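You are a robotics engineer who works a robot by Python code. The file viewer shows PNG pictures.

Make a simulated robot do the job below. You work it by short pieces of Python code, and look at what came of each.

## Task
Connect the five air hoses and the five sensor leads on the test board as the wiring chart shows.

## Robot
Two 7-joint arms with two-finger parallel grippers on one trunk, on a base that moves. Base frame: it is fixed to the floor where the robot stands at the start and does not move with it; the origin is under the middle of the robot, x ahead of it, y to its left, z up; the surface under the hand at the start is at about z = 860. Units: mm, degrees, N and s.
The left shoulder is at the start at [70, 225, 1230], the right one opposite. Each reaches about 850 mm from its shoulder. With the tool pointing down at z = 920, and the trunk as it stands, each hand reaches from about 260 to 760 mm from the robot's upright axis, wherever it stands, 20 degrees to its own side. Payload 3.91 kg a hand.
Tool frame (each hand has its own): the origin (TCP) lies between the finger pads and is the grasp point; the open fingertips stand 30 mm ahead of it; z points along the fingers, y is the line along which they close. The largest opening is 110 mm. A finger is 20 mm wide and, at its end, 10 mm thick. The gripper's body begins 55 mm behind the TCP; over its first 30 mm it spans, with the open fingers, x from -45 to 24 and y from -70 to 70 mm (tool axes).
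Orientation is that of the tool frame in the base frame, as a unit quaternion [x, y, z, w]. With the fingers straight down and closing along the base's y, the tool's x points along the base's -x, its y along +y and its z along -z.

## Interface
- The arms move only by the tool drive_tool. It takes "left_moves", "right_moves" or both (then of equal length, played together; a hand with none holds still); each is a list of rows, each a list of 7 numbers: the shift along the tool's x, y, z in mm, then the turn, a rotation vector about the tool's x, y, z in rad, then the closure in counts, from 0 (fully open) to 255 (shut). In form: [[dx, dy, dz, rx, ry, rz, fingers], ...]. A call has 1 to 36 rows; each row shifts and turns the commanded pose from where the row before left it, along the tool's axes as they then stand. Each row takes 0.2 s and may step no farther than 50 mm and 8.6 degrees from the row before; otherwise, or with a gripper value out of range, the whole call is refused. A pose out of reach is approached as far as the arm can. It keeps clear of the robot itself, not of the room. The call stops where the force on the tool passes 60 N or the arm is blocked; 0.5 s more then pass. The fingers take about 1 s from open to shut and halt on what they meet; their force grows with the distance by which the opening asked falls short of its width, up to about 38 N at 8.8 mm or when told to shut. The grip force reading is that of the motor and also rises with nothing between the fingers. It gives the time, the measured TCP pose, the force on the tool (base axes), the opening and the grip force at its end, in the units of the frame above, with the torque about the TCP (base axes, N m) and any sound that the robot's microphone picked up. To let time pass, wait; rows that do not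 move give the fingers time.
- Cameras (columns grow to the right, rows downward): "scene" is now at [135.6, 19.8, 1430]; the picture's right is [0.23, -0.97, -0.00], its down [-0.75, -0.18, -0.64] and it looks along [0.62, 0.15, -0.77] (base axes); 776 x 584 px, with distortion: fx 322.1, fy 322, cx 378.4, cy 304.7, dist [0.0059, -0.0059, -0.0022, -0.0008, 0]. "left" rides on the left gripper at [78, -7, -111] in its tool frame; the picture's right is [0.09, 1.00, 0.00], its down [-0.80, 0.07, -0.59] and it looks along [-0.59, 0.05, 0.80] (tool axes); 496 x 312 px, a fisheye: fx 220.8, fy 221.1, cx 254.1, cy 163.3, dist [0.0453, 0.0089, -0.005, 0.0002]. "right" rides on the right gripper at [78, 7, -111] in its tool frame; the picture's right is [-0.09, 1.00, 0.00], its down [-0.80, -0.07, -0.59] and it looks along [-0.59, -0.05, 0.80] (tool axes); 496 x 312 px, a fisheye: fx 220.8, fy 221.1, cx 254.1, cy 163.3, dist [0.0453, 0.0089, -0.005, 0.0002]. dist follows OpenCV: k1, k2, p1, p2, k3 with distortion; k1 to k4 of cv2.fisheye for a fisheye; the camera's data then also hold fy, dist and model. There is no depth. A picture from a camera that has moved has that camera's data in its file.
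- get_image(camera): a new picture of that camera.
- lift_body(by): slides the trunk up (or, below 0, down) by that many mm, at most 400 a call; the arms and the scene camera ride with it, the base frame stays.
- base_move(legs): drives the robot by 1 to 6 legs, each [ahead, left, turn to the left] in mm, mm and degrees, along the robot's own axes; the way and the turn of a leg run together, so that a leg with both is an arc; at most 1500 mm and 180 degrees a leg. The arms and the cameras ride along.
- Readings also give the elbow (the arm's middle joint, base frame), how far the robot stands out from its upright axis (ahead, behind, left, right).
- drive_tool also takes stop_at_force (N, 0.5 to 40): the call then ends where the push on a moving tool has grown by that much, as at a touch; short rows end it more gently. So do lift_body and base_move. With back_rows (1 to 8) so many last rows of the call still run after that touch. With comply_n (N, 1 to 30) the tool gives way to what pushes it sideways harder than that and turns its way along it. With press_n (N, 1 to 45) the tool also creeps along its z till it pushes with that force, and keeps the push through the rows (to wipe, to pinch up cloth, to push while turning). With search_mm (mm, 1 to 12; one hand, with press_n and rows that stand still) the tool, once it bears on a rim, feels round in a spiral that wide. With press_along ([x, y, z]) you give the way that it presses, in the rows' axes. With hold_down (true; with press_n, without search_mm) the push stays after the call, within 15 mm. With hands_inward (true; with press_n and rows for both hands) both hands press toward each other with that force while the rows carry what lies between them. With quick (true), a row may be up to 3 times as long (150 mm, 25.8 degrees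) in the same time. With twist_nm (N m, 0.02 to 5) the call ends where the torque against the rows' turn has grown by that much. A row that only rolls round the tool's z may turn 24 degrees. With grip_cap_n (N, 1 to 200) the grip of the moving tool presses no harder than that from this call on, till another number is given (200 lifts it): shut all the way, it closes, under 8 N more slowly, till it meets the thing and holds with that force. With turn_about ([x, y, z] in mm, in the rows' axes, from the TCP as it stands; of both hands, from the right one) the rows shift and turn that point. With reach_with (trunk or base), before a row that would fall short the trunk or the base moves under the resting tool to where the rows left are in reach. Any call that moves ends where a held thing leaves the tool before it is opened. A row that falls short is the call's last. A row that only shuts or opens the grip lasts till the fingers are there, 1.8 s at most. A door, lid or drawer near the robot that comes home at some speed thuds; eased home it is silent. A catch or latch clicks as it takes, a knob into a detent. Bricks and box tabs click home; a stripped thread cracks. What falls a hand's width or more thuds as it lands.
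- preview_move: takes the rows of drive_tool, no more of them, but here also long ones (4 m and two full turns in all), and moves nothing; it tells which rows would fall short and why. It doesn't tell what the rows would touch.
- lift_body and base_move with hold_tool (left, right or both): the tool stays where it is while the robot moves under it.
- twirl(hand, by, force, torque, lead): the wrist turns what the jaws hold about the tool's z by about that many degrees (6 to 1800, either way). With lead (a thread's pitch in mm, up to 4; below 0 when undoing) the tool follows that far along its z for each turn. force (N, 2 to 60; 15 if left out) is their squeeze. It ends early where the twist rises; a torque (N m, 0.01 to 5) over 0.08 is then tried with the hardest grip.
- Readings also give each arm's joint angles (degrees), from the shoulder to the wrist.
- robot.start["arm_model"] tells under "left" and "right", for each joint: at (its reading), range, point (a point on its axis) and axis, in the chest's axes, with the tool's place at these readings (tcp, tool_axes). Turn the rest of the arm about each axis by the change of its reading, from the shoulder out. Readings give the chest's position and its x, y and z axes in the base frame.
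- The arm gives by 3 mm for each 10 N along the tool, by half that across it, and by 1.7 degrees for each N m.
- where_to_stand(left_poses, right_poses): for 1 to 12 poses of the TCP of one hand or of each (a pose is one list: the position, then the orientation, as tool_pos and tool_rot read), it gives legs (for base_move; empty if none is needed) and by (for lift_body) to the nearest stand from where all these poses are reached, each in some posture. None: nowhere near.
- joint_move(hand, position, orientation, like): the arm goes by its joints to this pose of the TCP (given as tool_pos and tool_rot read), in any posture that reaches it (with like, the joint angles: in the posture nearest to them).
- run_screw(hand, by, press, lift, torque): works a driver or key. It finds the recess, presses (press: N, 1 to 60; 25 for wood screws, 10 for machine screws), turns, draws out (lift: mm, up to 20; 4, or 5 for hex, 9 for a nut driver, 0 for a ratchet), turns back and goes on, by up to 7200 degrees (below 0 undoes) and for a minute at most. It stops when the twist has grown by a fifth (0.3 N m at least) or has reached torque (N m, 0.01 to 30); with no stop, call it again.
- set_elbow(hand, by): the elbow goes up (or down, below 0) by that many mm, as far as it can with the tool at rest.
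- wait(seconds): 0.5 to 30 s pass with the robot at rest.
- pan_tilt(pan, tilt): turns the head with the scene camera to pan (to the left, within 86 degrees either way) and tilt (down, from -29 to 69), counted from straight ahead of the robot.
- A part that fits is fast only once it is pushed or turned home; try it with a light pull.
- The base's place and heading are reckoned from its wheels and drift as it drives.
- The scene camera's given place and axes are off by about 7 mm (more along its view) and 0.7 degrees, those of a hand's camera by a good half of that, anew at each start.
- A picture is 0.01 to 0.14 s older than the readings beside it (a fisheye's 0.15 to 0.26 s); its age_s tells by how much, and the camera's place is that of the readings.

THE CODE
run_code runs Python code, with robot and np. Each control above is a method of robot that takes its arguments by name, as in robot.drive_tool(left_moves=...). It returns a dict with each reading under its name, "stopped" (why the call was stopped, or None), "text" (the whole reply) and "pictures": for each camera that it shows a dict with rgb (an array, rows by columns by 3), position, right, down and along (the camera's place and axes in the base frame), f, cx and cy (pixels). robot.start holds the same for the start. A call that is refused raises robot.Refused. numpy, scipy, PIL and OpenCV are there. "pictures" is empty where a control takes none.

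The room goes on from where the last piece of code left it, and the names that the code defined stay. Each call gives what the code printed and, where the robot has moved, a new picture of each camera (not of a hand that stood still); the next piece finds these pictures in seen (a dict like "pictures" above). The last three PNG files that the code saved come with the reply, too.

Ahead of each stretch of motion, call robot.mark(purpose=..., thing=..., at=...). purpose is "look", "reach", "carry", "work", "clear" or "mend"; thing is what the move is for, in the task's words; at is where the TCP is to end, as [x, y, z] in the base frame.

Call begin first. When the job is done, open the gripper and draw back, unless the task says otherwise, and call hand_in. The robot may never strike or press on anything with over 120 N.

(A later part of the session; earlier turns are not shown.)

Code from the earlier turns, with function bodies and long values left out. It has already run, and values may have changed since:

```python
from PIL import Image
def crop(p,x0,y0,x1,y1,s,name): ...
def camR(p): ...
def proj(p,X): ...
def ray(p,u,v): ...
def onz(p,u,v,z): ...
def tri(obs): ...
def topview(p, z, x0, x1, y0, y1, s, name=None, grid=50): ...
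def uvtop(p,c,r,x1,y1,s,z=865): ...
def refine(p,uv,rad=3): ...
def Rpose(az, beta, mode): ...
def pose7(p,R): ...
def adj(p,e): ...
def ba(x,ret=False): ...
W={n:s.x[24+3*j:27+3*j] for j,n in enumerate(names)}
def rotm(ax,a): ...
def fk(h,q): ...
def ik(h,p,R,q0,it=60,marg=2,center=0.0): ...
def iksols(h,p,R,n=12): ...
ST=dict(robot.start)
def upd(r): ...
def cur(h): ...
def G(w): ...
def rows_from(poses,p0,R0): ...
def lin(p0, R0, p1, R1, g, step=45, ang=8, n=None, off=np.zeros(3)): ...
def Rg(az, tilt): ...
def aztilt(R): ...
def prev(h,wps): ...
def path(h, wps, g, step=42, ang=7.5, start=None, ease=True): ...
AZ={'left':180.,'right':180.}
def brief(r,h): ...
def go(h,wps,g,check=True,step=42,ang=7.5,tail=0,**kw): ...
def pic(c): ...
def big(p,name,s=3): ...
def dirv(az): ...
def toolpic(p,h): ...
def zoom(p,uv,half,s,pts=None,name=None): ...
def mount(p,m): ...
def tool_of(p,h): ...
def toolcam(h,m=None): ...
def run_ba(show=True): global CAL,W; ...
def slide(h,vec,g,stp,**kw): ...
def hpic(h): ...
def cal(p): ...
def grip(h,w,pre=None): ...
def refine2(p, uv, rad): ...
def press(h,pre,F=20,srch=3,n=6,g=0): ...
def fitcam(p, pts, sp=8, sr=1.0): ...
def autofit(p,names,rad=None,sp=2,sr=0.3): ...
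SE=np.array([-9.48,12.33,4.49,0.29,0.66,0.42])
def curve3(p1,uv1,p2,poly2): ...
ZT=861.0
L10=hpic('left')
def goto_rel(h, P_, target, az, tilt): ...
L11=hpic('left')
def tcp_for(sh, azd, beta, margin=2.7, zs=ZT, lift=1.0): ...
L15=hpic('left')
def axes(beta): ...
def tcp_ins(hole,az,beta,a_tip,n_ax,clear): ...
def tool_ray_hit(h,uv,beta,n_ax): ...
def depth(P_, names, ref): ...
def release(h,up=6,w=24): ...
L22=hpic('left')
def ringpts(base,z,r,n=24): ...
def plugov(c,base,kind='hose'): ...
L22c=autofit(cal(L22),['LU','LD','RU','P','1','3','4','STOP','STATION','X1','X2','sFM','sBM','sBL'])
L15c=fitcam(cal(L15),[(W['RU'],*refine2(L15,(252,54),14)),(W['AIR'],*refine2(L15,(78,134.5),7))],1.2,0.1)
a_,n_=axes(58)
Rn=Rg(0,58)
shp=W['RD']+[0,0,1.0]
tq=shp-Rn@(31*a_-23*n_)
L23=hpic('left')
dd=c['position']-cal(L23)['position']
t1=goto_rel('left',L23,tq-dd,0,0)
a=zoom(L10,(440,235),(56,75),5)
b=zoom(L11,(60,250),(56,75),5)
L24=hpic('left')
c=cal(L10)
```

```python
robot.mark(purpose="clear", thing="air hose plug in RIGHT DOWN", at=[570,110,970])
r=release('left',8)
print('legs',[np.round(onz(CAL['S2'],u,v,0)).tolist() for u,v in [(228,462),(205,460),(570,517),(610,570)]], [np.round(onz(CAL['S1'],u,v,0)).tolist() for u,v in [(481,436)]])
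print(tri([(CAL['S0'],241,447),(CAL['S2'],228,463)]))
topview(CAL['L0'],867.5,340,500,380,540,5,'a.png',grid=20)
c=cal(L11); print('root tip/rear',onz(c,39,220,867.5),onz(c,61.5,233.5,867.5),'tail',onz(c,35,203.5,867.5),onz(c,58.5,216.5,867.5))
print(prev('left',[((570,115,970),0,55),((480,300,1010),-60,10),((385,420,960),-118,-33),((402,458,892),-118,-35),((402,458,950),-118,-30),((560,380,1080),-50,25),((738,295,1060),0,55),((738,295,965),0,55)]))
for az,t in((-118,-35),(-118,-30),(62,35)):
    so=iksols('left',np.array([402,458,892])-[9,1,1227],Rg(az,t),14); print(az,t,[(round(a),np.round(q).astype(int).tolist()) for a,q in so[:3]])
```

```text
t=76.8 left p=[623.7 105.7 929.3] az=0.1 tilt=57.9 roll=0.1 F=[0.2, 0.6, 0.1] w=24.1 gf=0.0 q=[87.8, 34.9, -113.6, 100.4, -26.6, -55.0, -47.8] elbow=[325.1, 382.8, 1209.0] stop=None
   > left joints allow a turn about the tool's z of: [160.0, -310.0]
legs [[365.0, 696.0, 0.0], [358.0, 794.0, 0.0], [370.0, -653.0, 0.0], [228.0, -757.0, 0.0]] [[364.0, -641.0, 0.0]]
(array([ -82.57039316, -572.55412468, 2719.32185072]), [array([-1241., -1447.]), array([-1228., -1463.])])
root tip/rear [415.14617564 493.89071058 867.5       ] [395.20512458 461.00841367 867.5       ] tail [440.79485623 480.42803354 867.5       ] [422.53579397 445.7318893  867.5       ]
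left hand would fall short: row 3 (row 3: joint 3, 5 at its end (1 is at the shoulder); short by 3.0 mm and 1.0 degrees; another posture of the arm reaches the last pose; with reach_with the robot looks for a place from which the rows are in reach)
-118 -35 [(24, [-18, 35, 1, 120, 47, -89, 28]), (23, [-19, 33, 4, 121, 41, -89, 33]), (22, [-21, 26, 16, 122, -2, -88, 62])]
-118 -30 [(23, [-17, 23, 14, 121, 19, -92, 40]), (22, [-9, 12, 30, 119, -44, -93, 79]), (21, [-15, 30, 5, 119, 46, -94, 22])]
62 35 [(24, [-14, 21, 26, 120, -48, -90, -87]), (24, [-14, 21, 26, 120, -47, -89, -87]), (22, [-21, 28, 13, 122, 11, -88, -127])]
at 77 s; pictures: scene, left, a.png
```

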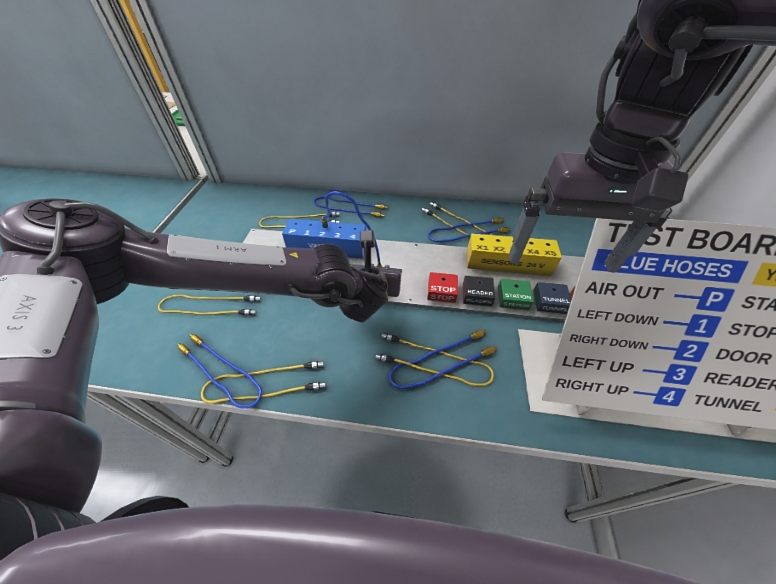

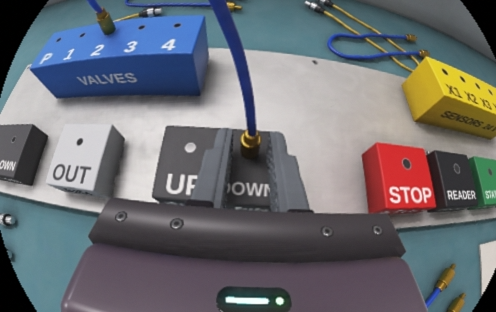

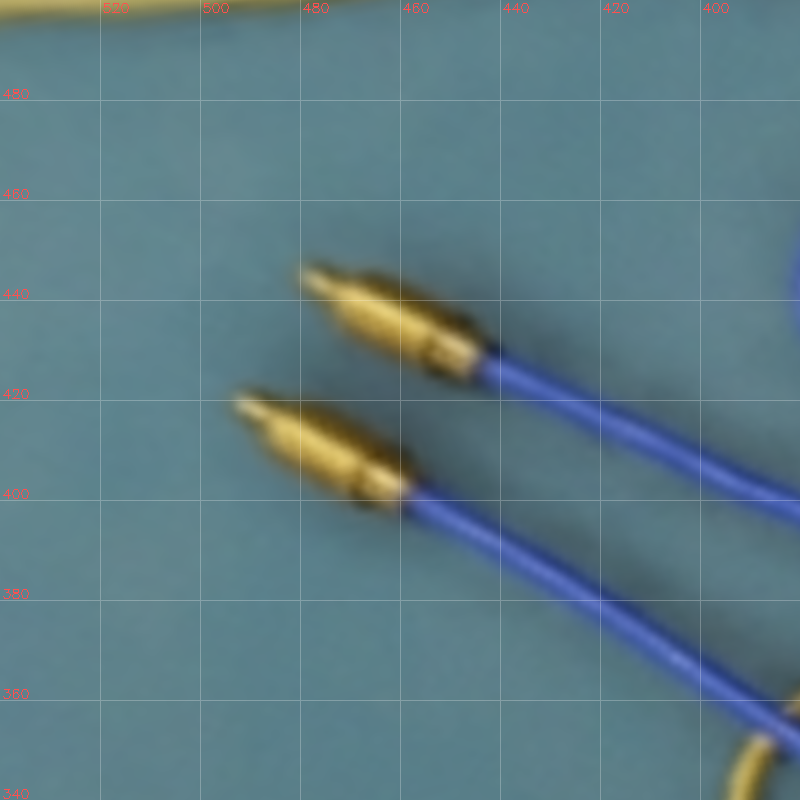

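```python
def chk(h,wps,g=20,step=42,ang=7.5):
    ps=path(h,wps,g,step,ang); k=max(1,int(np.ceil(len(ps)/36))); ps2=ps[k-1::k]
    if ps2[-1] is not ps[-1]: ps2=ps2[:35]+[ps[-1]]
    t=robot.preview_move(**{h+'_moves':rows_from(ps2,*cur(h))})['text']; print(len(ps),k,t)
def track(h,wps,ch=None):
    ch=np.array(ST['chest position'])+[5,0,-3] if ch is None else ch
    q=np.array(ST[h+'_joint angles'])
    for i,(p,R,g) in enumerate(path(h,wps,20)):
        q,e=ik(h,p-ch,R,q,40,center=1.5)
        if i%3==2 or e>1: print(i,np.round(p),np.round(q),round(e,1),np.round(fk(h,q)[2][3]+ch))
shH2=np.array([414,483.5,867.5]); azd=61.5
tq,ash=tcp_for(shH2,azd,55,5.5); print(tq,ash)
wp=[((585,112,955),0,57),((500,300,1000),-60,12),(tq+[-8,-15,45],azd-180,-35),(tq,azd-180,-35)]
chk('left',wp); track('left',wp)
```

```text
[399.64722601 457.06547874 891.73674926] 30.07966148913231
24 1 every row is in reach
2 [554. 144. 975.] [ 68.  55. -80. 119. -45. -52. -60.] 0.0 [ 252.  459. 1158.]
5 [533. 200. 990.] [ 74.  67. -77. 118. -56. -20. -72.] 0.0 [ 207.  493. 1194.]
8 [519. 252. 997.] [ 95.  68. -94. 109. -65.   3. -91.] 0.0 [ 206.  495. 1237.]
11 [ 499.  302. 1000.] [ 114.   63. -115.  101.  -74.   15. -112.] 0.0 [ 219.  483. 1282.]
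14 [469. 340. 996.] [ 124.   58. -128.  103.  -80.   14. -128.] 0.0 [ 225.  471. 1312.]
17 [436. 372. 986.] [ 130.   57. -138.  112.  -82.    2. -138.] 0.0 [ 217.  470. 1325.]
20 [403. 410. 965.] [ 131.   65. -145.  124.  -82.  -21. -149.] 6.3 [ 188.  492. 1304.]
21 [393. 434. 945.] [ 128.   75. -145.  126.  -82.  -35. -159.] 3.3 [ 155.  511. 1269.]
23 [400. 457. 892.] [ 104.   80. -127.  118.  -74.  -43. -170.] 0.3 [ 144.  517. 1230.]
at 77 s; pictures: scene
```

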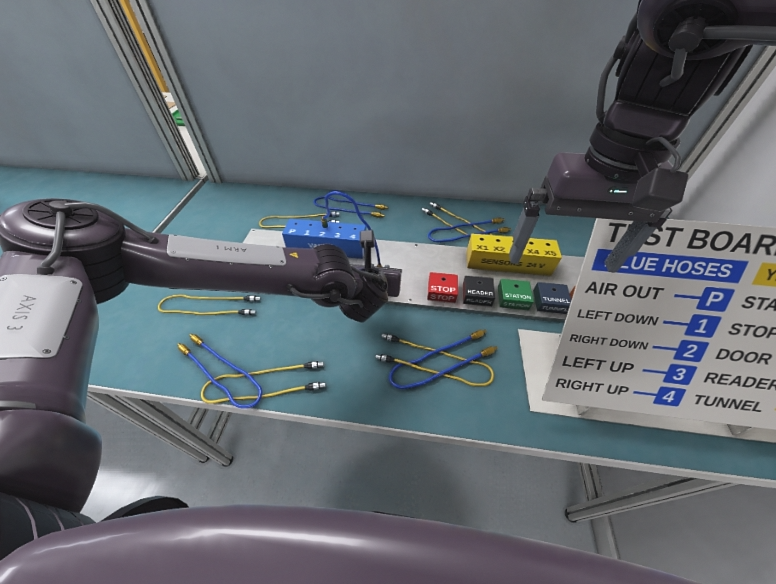

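```python
robot.mark(purpose="reach", thing="second air hose's plug", at=[float(v) for v in tq])
wp=[((585,110,950),0,57),((495,300,960),-60,12),(tq+[0,0,27],azd-180,-35)]
r=go('left',wp,19)
L25=hpic('left'); c=cal(L25)
zoom(L25,(265,110),(60,50),8,[proj(c,shH2),proj(c,shH2+11.3*dirv(azd)),proj(c,shH2-21*dirv(azd)),proj(c,shH2-28.3*dirv(azd))],'a.png')
```

```text
t=82.1 left p=[399.6 457.7 921.1] az=-118.8 tilt=-35.3 roll=-0.0 F=[0.4, -0.5, -1.3] w=19.3 gf=0.1 q=[122.5, 78.6, -141.6, 120.9, -77.3, -39.5, -167.1] elbow=[139.2, 516.6, 1254.3] stop=None
   > left joints allow a turn about the tool's z of: [0.0, -340.0]
at 82 s; pictures: scene, left, a.png
```

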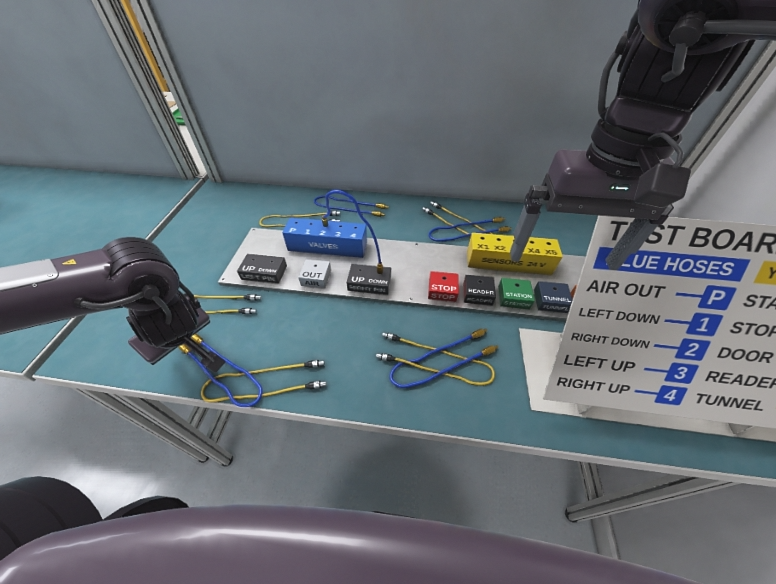

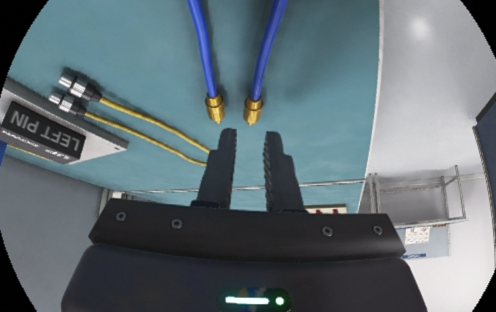

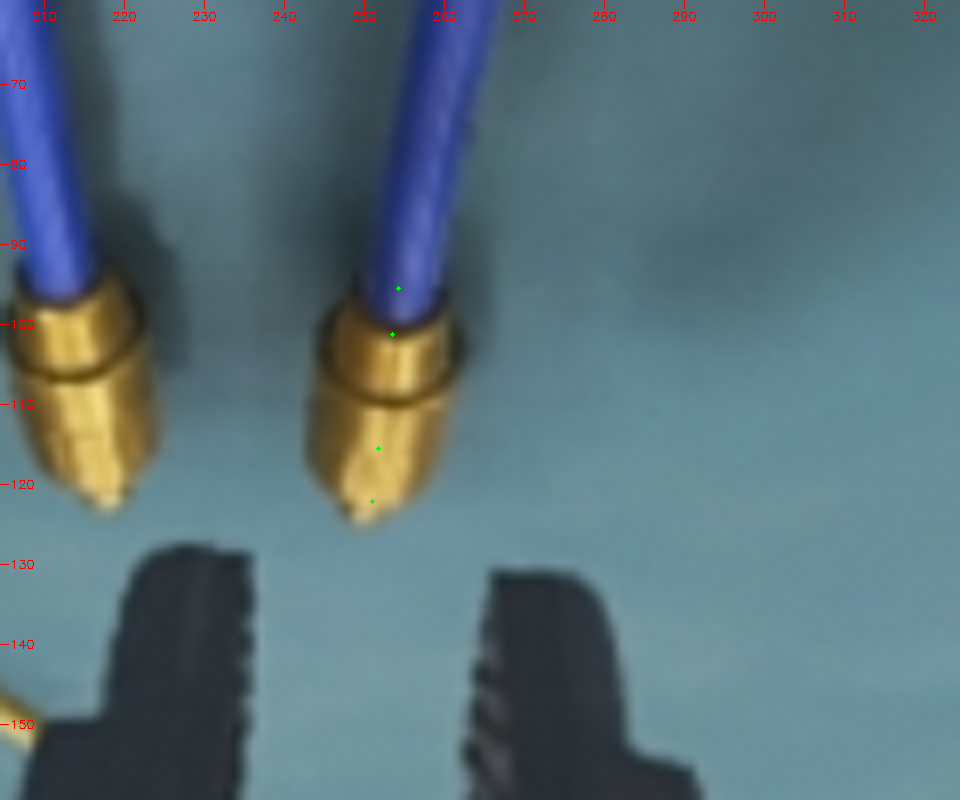

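```python
def pick_from(h,P_,c,uv_sh,uv_st,beta,margin=5.5,g=19,zc=867.5,azd=None,shift=0,zs=ZT,hover=None):
    s_=onz(c,*uv_sh,zc); st_=onz(c,*uv_st,zc); v=s_-st_; az_=np.degrees(np.arctan2(v[1],v[0]))
    print('shoulder',np.round(s_,1),'dir',round(az_,1),'len',round(np.linalg.norm(v),1))
    if azd is not None: az_=azd
    az_cam=az_-180; az_cam+=360*np.round((AZ[h]-az_cam)/360)
    tc_,ash=tcp_for(s_+shift*dirv(az_),az_,beta,margin,zs=zs)
    t1=goto_rel(h,P_,tc_,0,0); t1[2]=tc_[2]
    r=go(h,[(t1+[0,0,14],az_cam,beta-90)],g,step=15,ang=4)
    if r is None: return None
    r=slide(h,[0,0,t1[2]-cur(h)[0][2]-0.7],g,2.5,stop_at_force=3)
    if r['stopped'] and cur(h)[0][2]>t1[2]+3.5: print('met something early'); return None
    r=grip(h,0,pre=[0,0,1.0] if r['stopped'] else None)
    return r
r=pick_from('left',L25,c,(250.7,116.5),(253.5,102.8),55,azd=60.5,shift=-0.5)
L26=hpic('left')
if r and 11<ST['left_width']<14:
    tq=tcp_ins(W['1'],0,55,41.4,-24.2,75); print(tq)
    robot.mark(purpose="carry", thing="second air hose's plug to valve port 1", at=[float(v) for v in tq-[0,0,88]])
    p=cur('left')[0]
    r=go('left',[(p+[12,8,30],-115,-30),((540,420,1030),-65,15),((690,320,1075),-10,50),(tq,0,55)],0,step=35,ang=6.5)
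    L27=hpic('left'); S9=pic('scene')
    big(L27,'a.png'); crop(S9,170,110,430,340,5,'b.png')
    Image.fromarray(np.hstack([zoom(L26,(250,140),(35,35),9),zoom(L27,(250,140),(35,35),9)])).save('c.png')
```

```text
shoulder [415.5 484.5 867.5] dir 59.0 len 20.6
t=83.0 left p=[400.9 459.8 905. ] az=-119.1 tilt=-34.9 roll=-0.1 F=[0.5, -0.2, -0.2] w=19.3 gf=0.0 q=[120.8, 79.1, -141.9, 120.0, -74.2, -40.4, -169.4] elbow=[134.8, 517.4, 1241.6] stop=None
   > left joints allow a turn about the tool's z of: [0.0, -340.0]
t=85.0 left p=[399.9 458.  890.6] az=-119.1 tilt=-34.9 roll=-0.1 F=[-0.5, 0.3, 0.3] w=19.4 gf=0.3 q=[111.2, 79.6, -134.0, 118.7, -72.8, -42.3, -170.5] elbow=[139.1, 517.6, 1232.0] stop=None
   > left joints allow a turn about the tool's z of: [0.0, -340.0]
t=85.8 left p=[400.1 457.5 890.6] az=-119.1 tilt=-34.8 roll=-0.2 F=[-0.5, 0.3, 0.5] w=12.1 gf=38.3 q=[111.2, 79.4, -134.0, 118.7, -72.9, -42.2, -170.4] elbow=[140.7, 516.5, 1230.6] stop=None
   > left joints allow a turn about the tool's z of: [0.0, -340.0]
[ 736.73756564  295.11222877 1049.18417368]
t=91.3 left p=[ 737.3  293.1 1047.8] az=-0.2 tilt=54.9 roll=0.0 F=[-0.1, 0.5, 0.0] w=12.1 gf=38.3 q=[98.9, 50.6, -106.5, 82.8, -32.7, -21.2, -64.9] elbow=[276.3, 445.1, 1250.8] stop=None
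   > left joints allow a turn about the tool's z of: [130.0, -360.0]
at 91 s; pictures: scene, left, a.png, b.png, c.png
```

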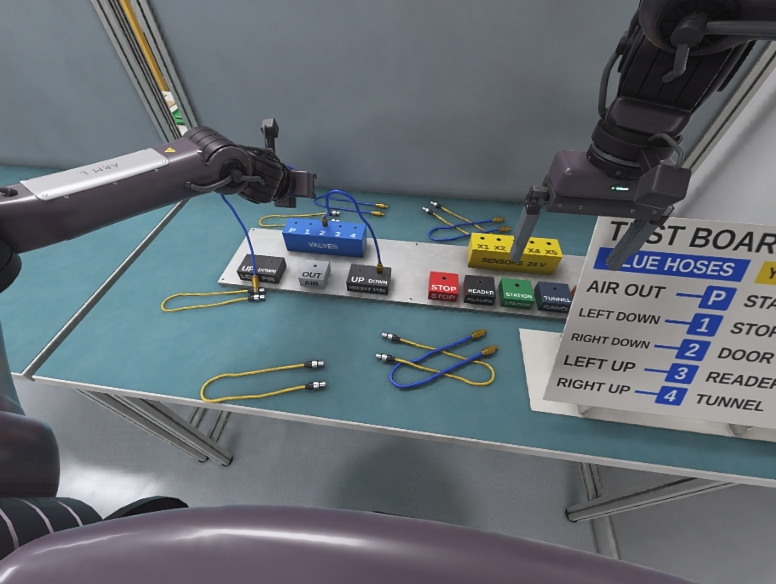

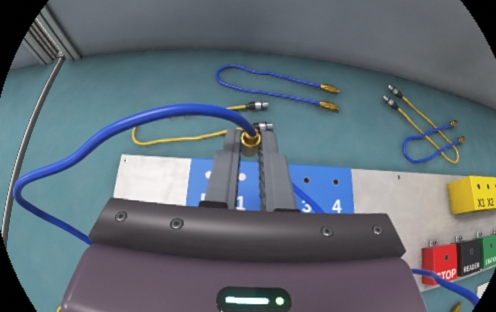

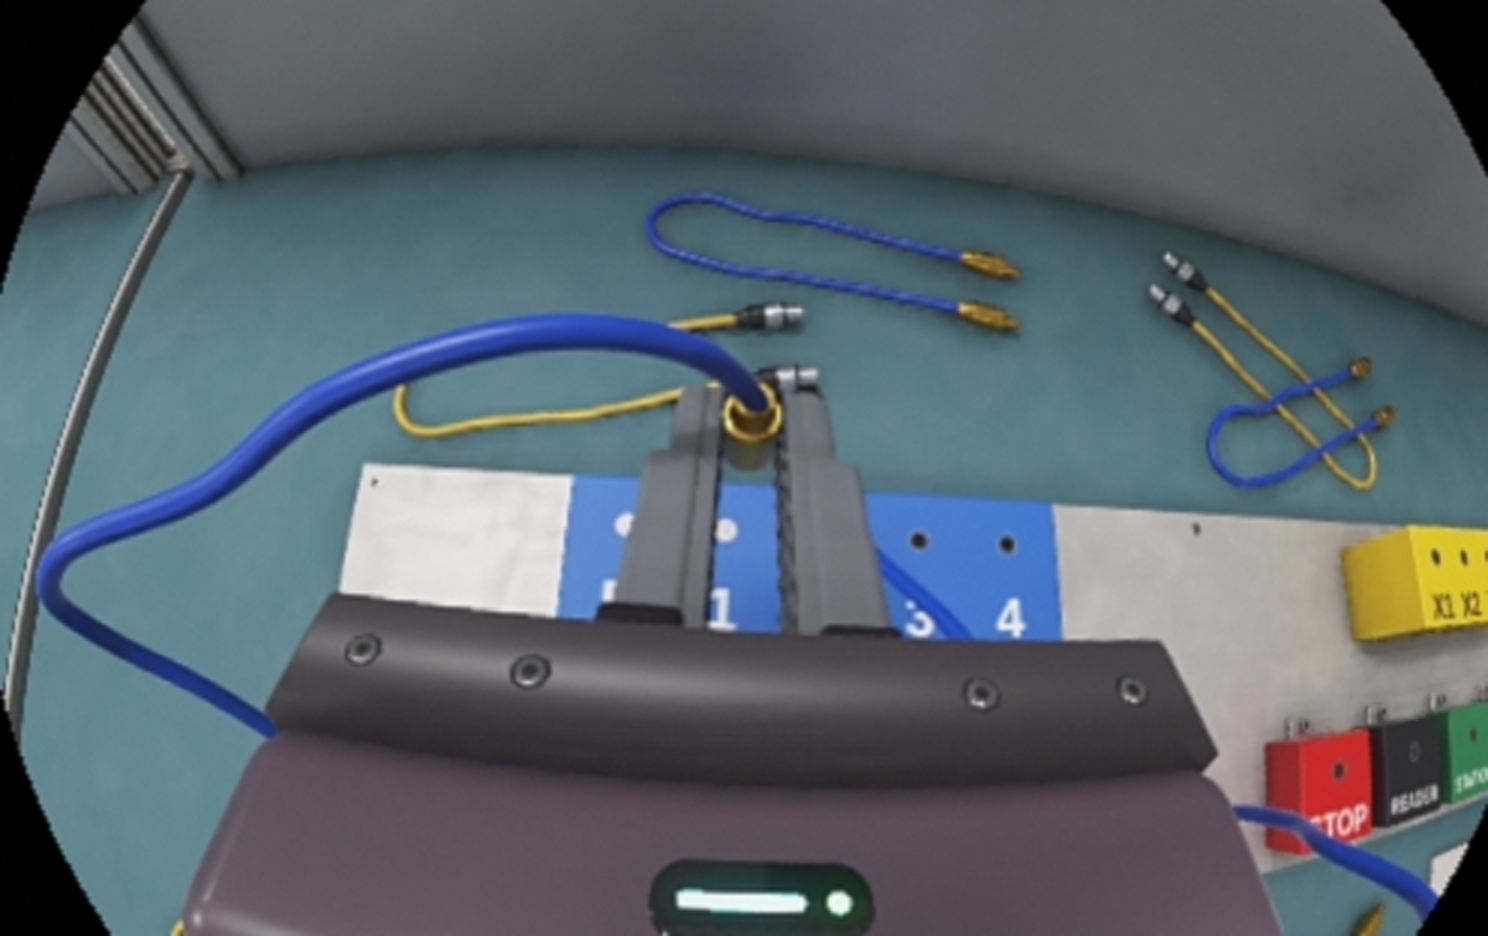

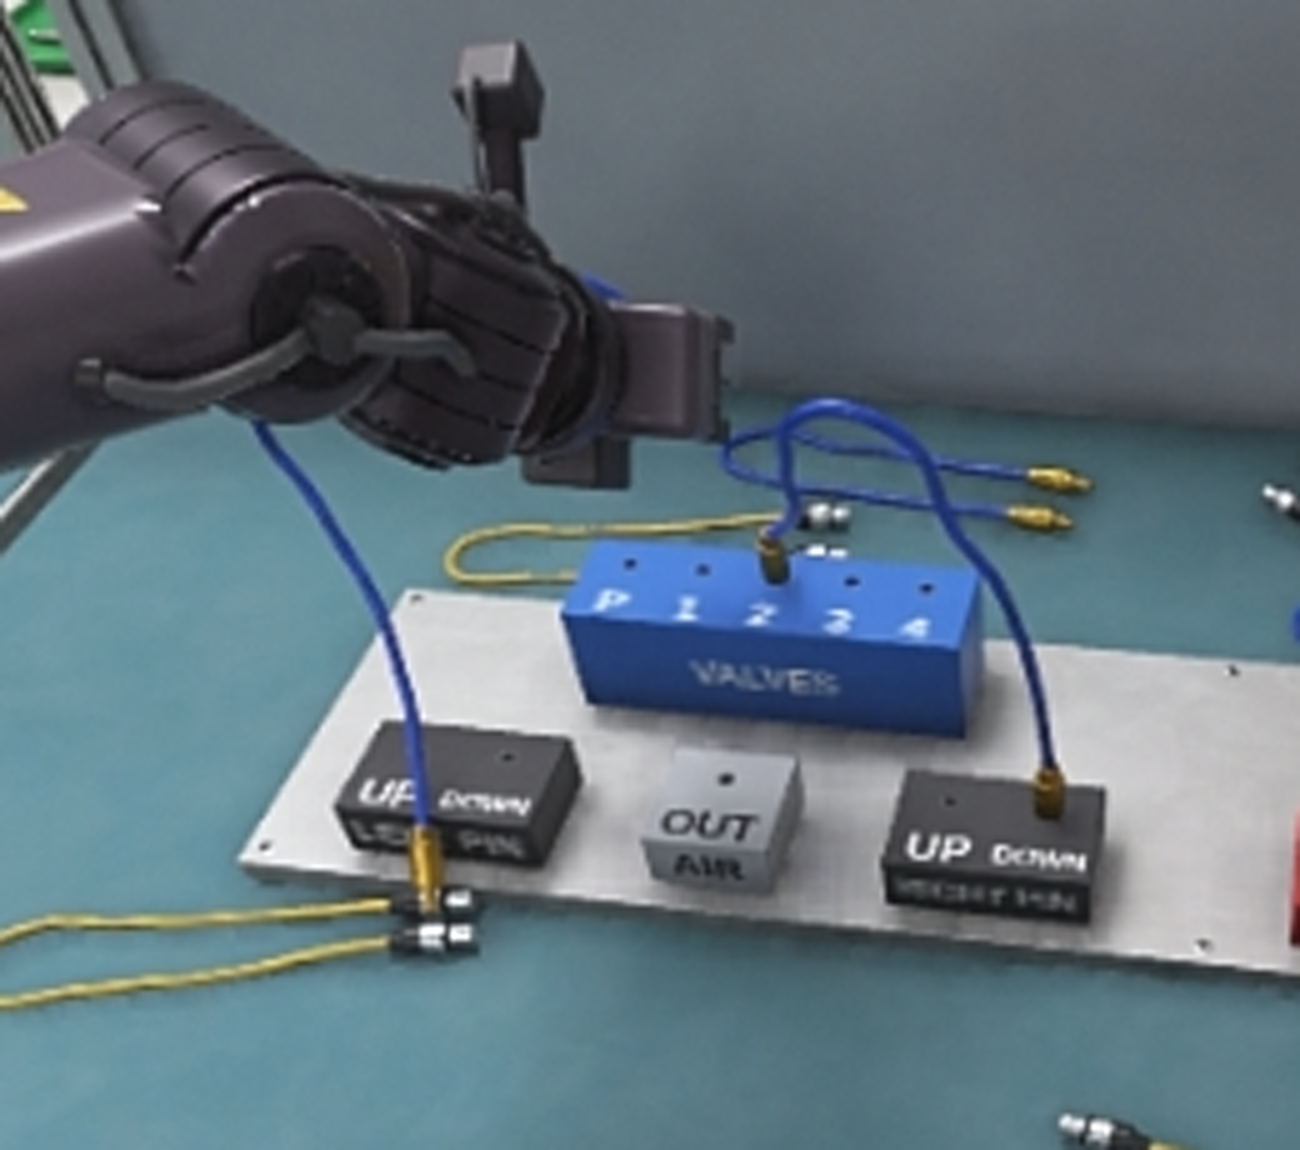

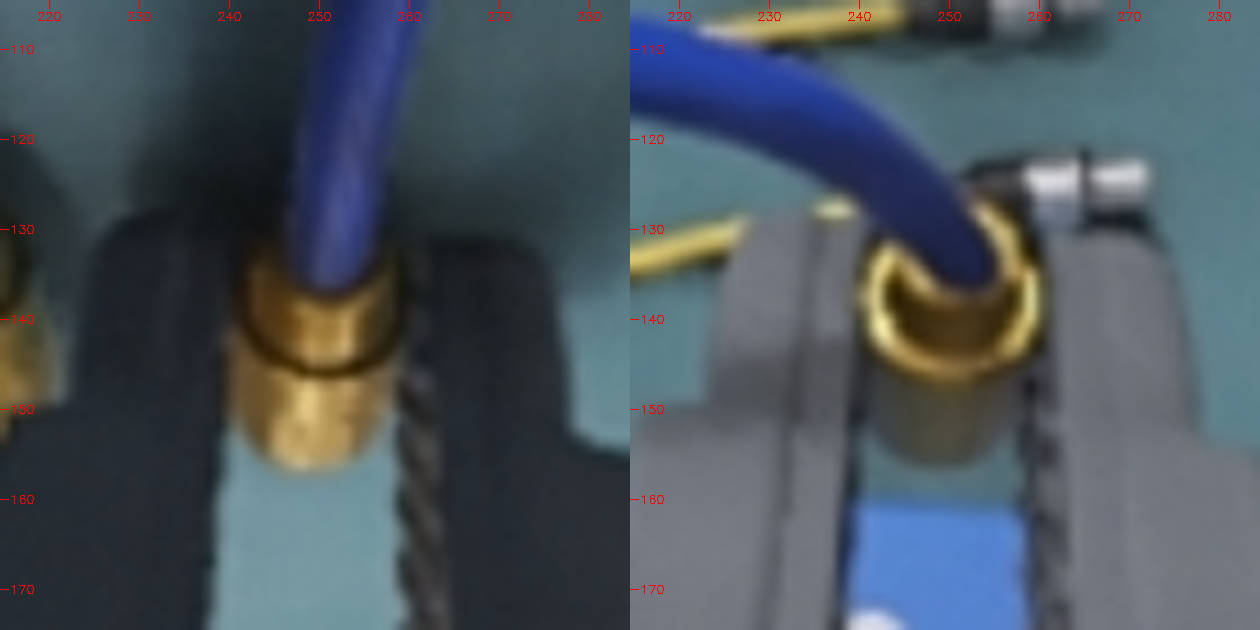

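```python
R8=hpic('right'); S9=pic('scene')
S9c=autofit(adj(S9,SE),['RU','AIR','LD','STOP','READER','STATION','TUNNEL','P','1','3','4','X1','X2','X4','X5','sFM','sFL','sBL'],rad=2,sp=6,sr=0.5)
R8c=autofit(cal(R8),['STOP','READER','STATION','RU','AIR','3'],rad=2,sp=1,sr=0.15)
a=zoom(R8,(455,135),(41,50),8); b=zoom(S9,(250,280),(41,50),8); Image.fromarray(np.hstack([a,b])).save('a.png')
```

```text
cam fix [ 1.67  0.14  2.27  0.01  0.22 -0.02] res [0.3, 0.1, 0.2, 0.0, 0.1, 0.2, 0.1, 0.4, 0.2, 0.0, 0.0, 0.1, 0.0, 0.1, 0.1, 0.0, 0.5, 1.1]
  cam fix [-0.21 -0.04 -0.04 -0.    0.04  0.02] res [0.1, 0.1, 0.1, 0.0, 0.4, 0.5]
at 92 s; pictures: a.png
```

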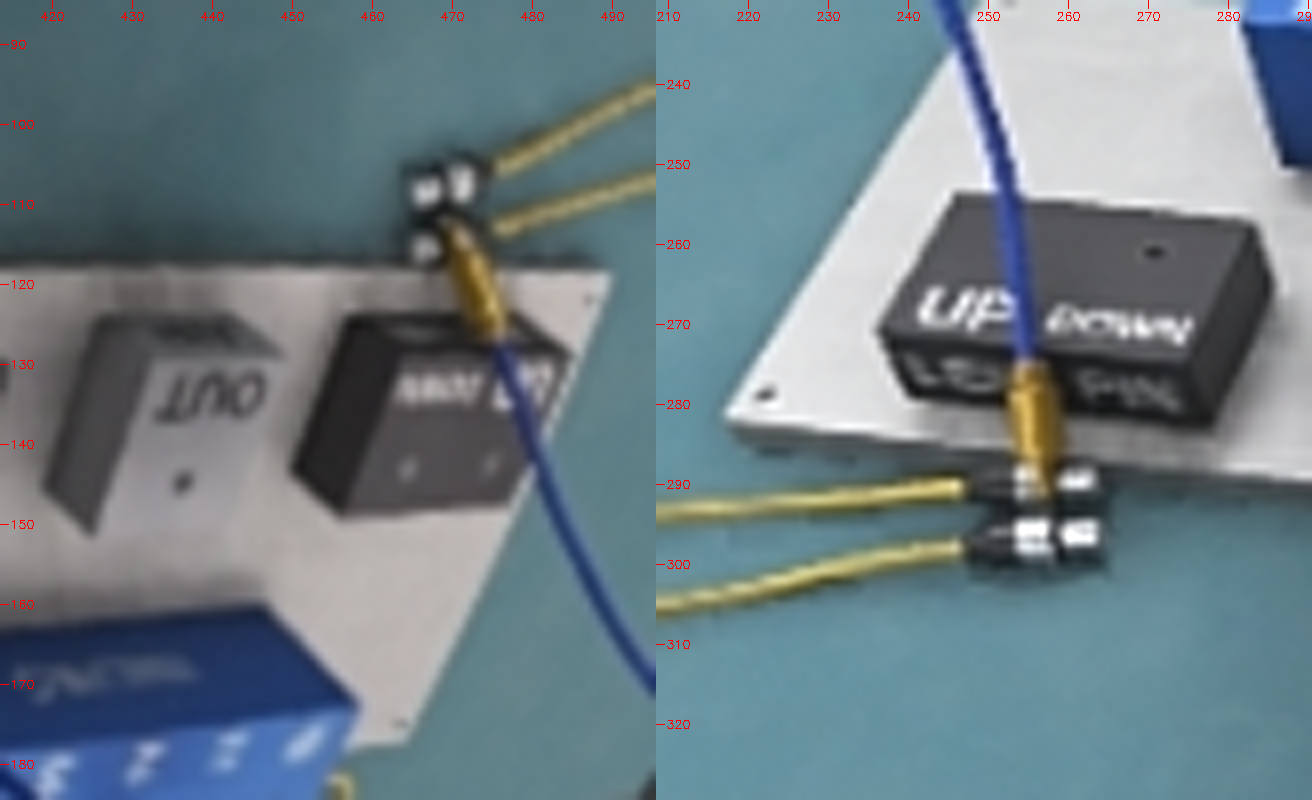

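```python
print(tri([(R8c,475.7,127),(S9c,254.8,274.8)]),tri([(R8c,469.7,112.3),(S9c,256.7,291.5)]))
print('Y1 plugs',tri([(R8c,475.3,105.7),(S9c,247.2,298)]),tri([(R8c,475,113.2),(S9c,247.2,290.4)]))
pl=np.array([(424,826),(416,740),(398,650),(370,580),(320,505),(260,425)])/5+[170,110]-0.4
for uv in [(479,138),(483,150),(489,162),(495,171)]: print(curve3(R8c,uv,S9c,pl))
c=cal(L27)
for uv in [(270,730),(180,685),(90,635)]: print(curve3(c,(np.array(uv)-1)/3,S9c,pl))
```

```text
(array([598.24793653, 384.15568672, 901.97353104]), [array([-0.,  0.]), array([0., 0.])]) (array([573.20594935, 378.94652154, 871.68134242]), [array([0.2, 0.4]), array([0.1, 0.5])])
Y1 plugs (array([553.76459545, 394.70771108, 869.9609594 ]), [array([0. , 0.1]), array([0. , 0.1])]) (array([574.3918604 , 402.79452846, 871.43824847]), [array([0. , 0.1]), array([0. , 0.1])])
(array([619., 390., 921.]), np.float64(0.1))
(array([641., 397., 943.]), np.float64(0.1))
(array([658., 405., 971.]), np.float64(0.1))
(array([670., 417., 994.]), np.float64(0.1))
(array([ 672.,  421., 1007.]), np.float64(0.0))
(array([ 681.,  436., 1030.]), np.float64(0.2))
(array([ 688.,  453., 1050.]), np.float64(3.8))
at 92 s; pictures: none, as the robot has not moved
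```

```python
def inhand(h,beta,n_ax,uv_step,uv_shsil,r=6.4,Lb=21,Ls=11.3):
    a,n=axes(beta); Xst,a1,y1=tool_ray_hit(h,uv_step,beta,n_ax); Xsh,a2,y2=tool_ray_hit(h,uv_shsil,beta,n_ax+r)
    print(f'step a={a1} y={y1}; shoulder a={a2} y={y2}; body {a2-a1:.1f}')
    ash=((a1+Lb)+a2)/2; Xs=ash*a+n_ax*n+np.array([0,(y1+y2)/2,0]); return Xs,Xs+Ls*a
Xs,Xt=inhand('left',55,-23.3,(250.1,137.5),(249,156.3))
def align(h,P_,names,hole,Xt,clear,az,beta,step=20,sp=2.5,rad=None):
    c=autofit(cal(P_),names,sp=sp,sr=0.12,rad=rad); dd=c['position']-cal(P_)['position']; p,R=tool_of(P_,h)
    print('tip-hole now',np.round(p+dd+R@Xt-W[hole],1))
    tgt=W[hole]+[0,0,clear]-Rg(az,beta)@Xt-dd
    return goto_rel(h,P_,tgt,0,0)
t1=align('left',L27,['3','4','X1','STOP','sBM','sBL'],'1',Xt,7,0,55)
robot.mark(purpose="work", thing="second air hose's plug into valve port 1", at=[float(v) for v in t1-[0,0,20]])
r=go('left',[(t1,0,55)],0,step=22)
L28=hpic('left'); S10=pic('scene')
t1=align('left',L28,['P','3','4'],'1',Xt,4,0,55)
big(L28,'a.png'); crop(S10,170,130,430,340,5,'b.png')
```

```text
step a=10.3 y=0.2; shoulder a=30.4 y=0.9; body 20.1
  cam fix [ 2.16 -1.84 -2.14 -0.06 -0.02 -0.15] res [0.2, 0.1, 0.1, 0.1, 0.2, 0.6]
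tip-hole now [ 0.3 -4.  72.1]
t=93.4 left p=[737.1 297.2 981.8] az=-0.1 tilt=54.9 roll=-0.1 F=[0.0, -0.3, -0.4] w=12.1 gf=38.6 q=[91.8, 49.7, -108.8, 80.2, -23.4, -22.1, -67.9] elbow=[281.8, 442.7, 1222.4] stop=None
   > left joints allow a turn about the tool's z of: [130.0, -360.0]
  cam fix [ 3.04 -0.84  1.21 -0.01 -0.02  0.01] res [0.0, 0.1, 0.0]
tip-hole now [0.1 0.9 8.6]
at 93 s; pictures: scene, left, a.png, b.png
```

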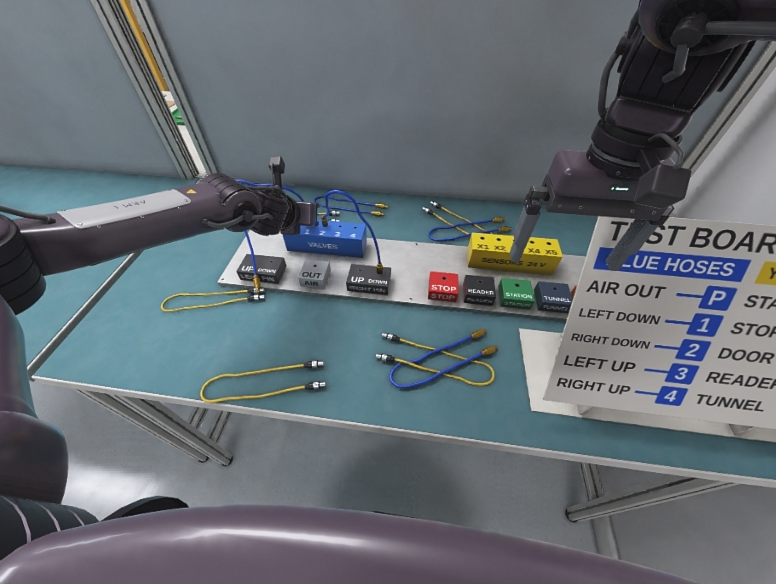

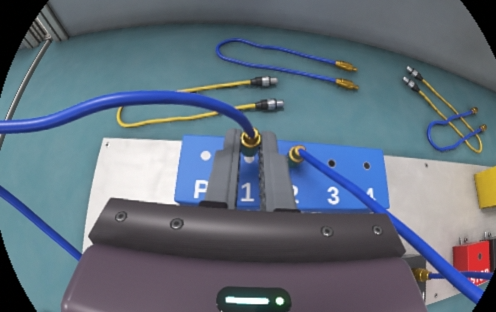

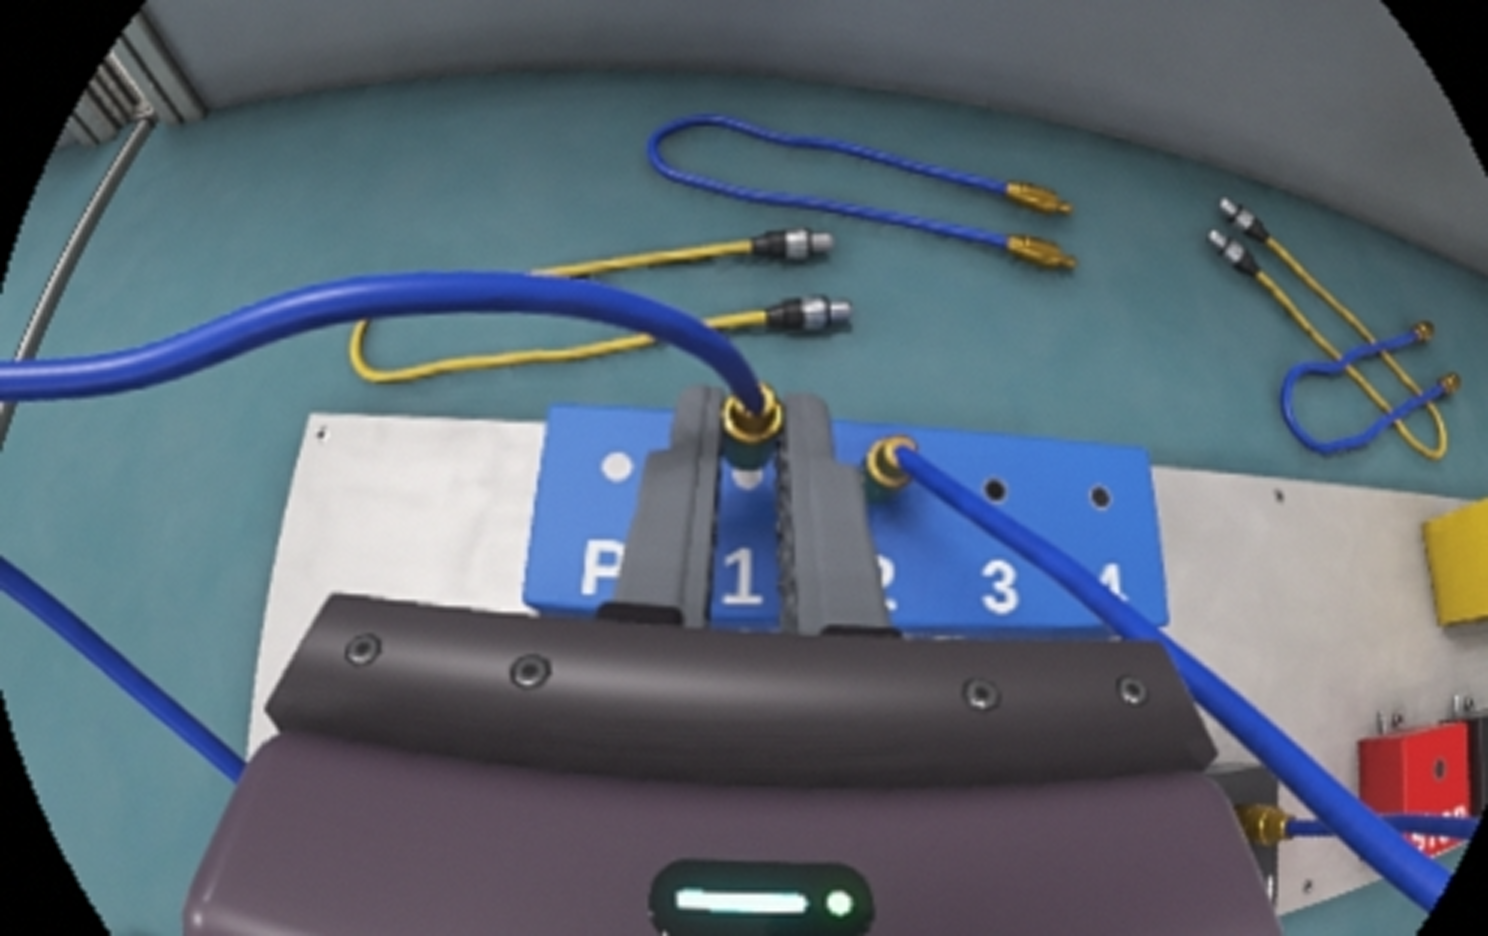

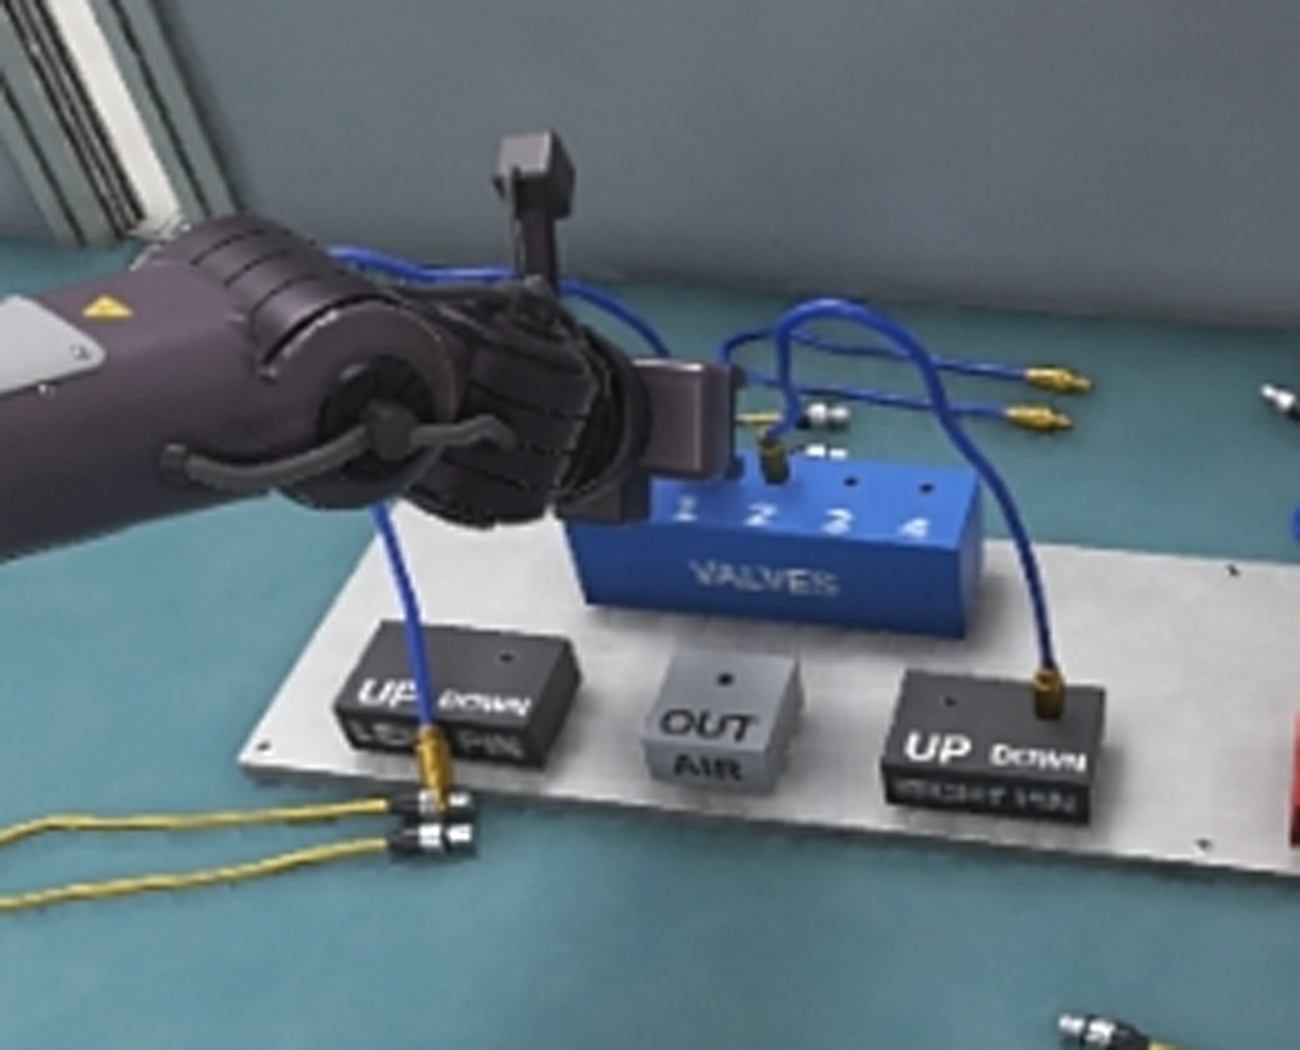

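```python
def heard(r): return [l for l in r['text'].split('\n') if l.startswith('heard')]
def insert(h,dxy,height,Ls=11.3,F=20,extra=9):
    # dxy: sideways correction, height: tip over the block now
    p,R=cur(h); z0=p[2]; down=lambda d_: [float(v) for v in R.T@np.array(d_,float)]+[0.,0.,0.,255.]
    h1=max(height-3.5,0.5); n=int(np.ceil((height-h1+7.5)/1.5))
    rows=[down([dxy[0],dxy[1],-h1*0.5]),down([0,0,-h1*0.5])]+[down([0,0,-1.5])]*n
    r=upd(robot.drive_tool(**{h+'_moves':rows},stop_at_force=7)); brief(r,h)
    dep=z0-cur(h)[0][2]-height; print('tip depth',round(dep,1))
    if dep<2.5: print('on the rim'); return False
    r=slide(h,[0,0,-(Ls+2.3-dep+extra)],0,2.0,stop_at_force=F)
    print('tip depth',round(z0-cur(h)[0][2]-height,1)); return bool(heard(r))
ok=insert('left',(-0.1,-0.9),8.6)
print(ok)
if ok:
    robot.mark(purpose="clear", thing="second air hose's plug in valve port 1", at=[560,330,1010])
    r=release('left',8,w=21)
    p,R=cur('left')
    r=go('left',[(p+[-35,0,20],0,55),((620,310,1010),2,45),((540,350,985),10,22)],24,step=35)
    L29=hpic('left'); S11=pic('scene'); R9=hpic('right')
    big(L29,'a.png'); crop(S11,170,130,430,340,5,'b.png'); zoom(R9,(440,140),(56,70),6,None,'c.png')
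```

```text
t=95.7 left p=[736.6 295.9 968.8] az=-0.3 tilt=55.2 roll=0.1 F=[0.9, 0.8, 3.2] w=12.1 gf=38.3 q=[90.0, 49.0, -109.3, 79.0, -20.9, -22.3, -68.5] elbow=[281.3, 441.5, 1218.3] stop=None
   > left joints allow a turn about the tool's z of: [120.0, -360.0]
tip depth 4.4
t=98.1 left p=[737.  295.8 960.4] az=0.3 tilt=56.3 roll=-0.1 F=[-2.5, 1.6, 17.4] w=12.1 gf=38.6 q=[88.4, 48.3, -109.6, 78.0, -18.3, -23.1, -69.1] elbow=[282.9, 435.2, 1211.4] stop=None
   > left joints allow a turn about the tool's z of: [120.0, -360.0]
   > heard: snap
tip depth 12.8
True
t=99.0 left p=[737.2 297.4 957.7] az=0.3 tilt=55.3 roll=0.0 F=[-1.5, 1.0, 3.0] w=21.4 gf=0.4 q=[88.7, 48.3, -110.1, 78.2, -19.2, -22.8, -68.4] elbow=[282.4, 435.5, 1217.2] stop=None
   > left joints allow a turn about the tool's z of: [120.0, -360.0]
t=101.3 left p=[539.8 350.1 984.9] az=9.5 tilt=21.8 roll=-0.3 F=[0.4, -0.4, -0.6] w=24.3 gf=0.0 q=[104.3, 66.9, -105.7, 103.3, -70.8, -11.0, -45.6] elbow=[203.3, 489.0, 1251.7] stop=None
   > left joints allow a turn about the tool's z of: [130.0, -220.0]
at 101 s; pictures: scene, left, a.png, b.png, c.png
```

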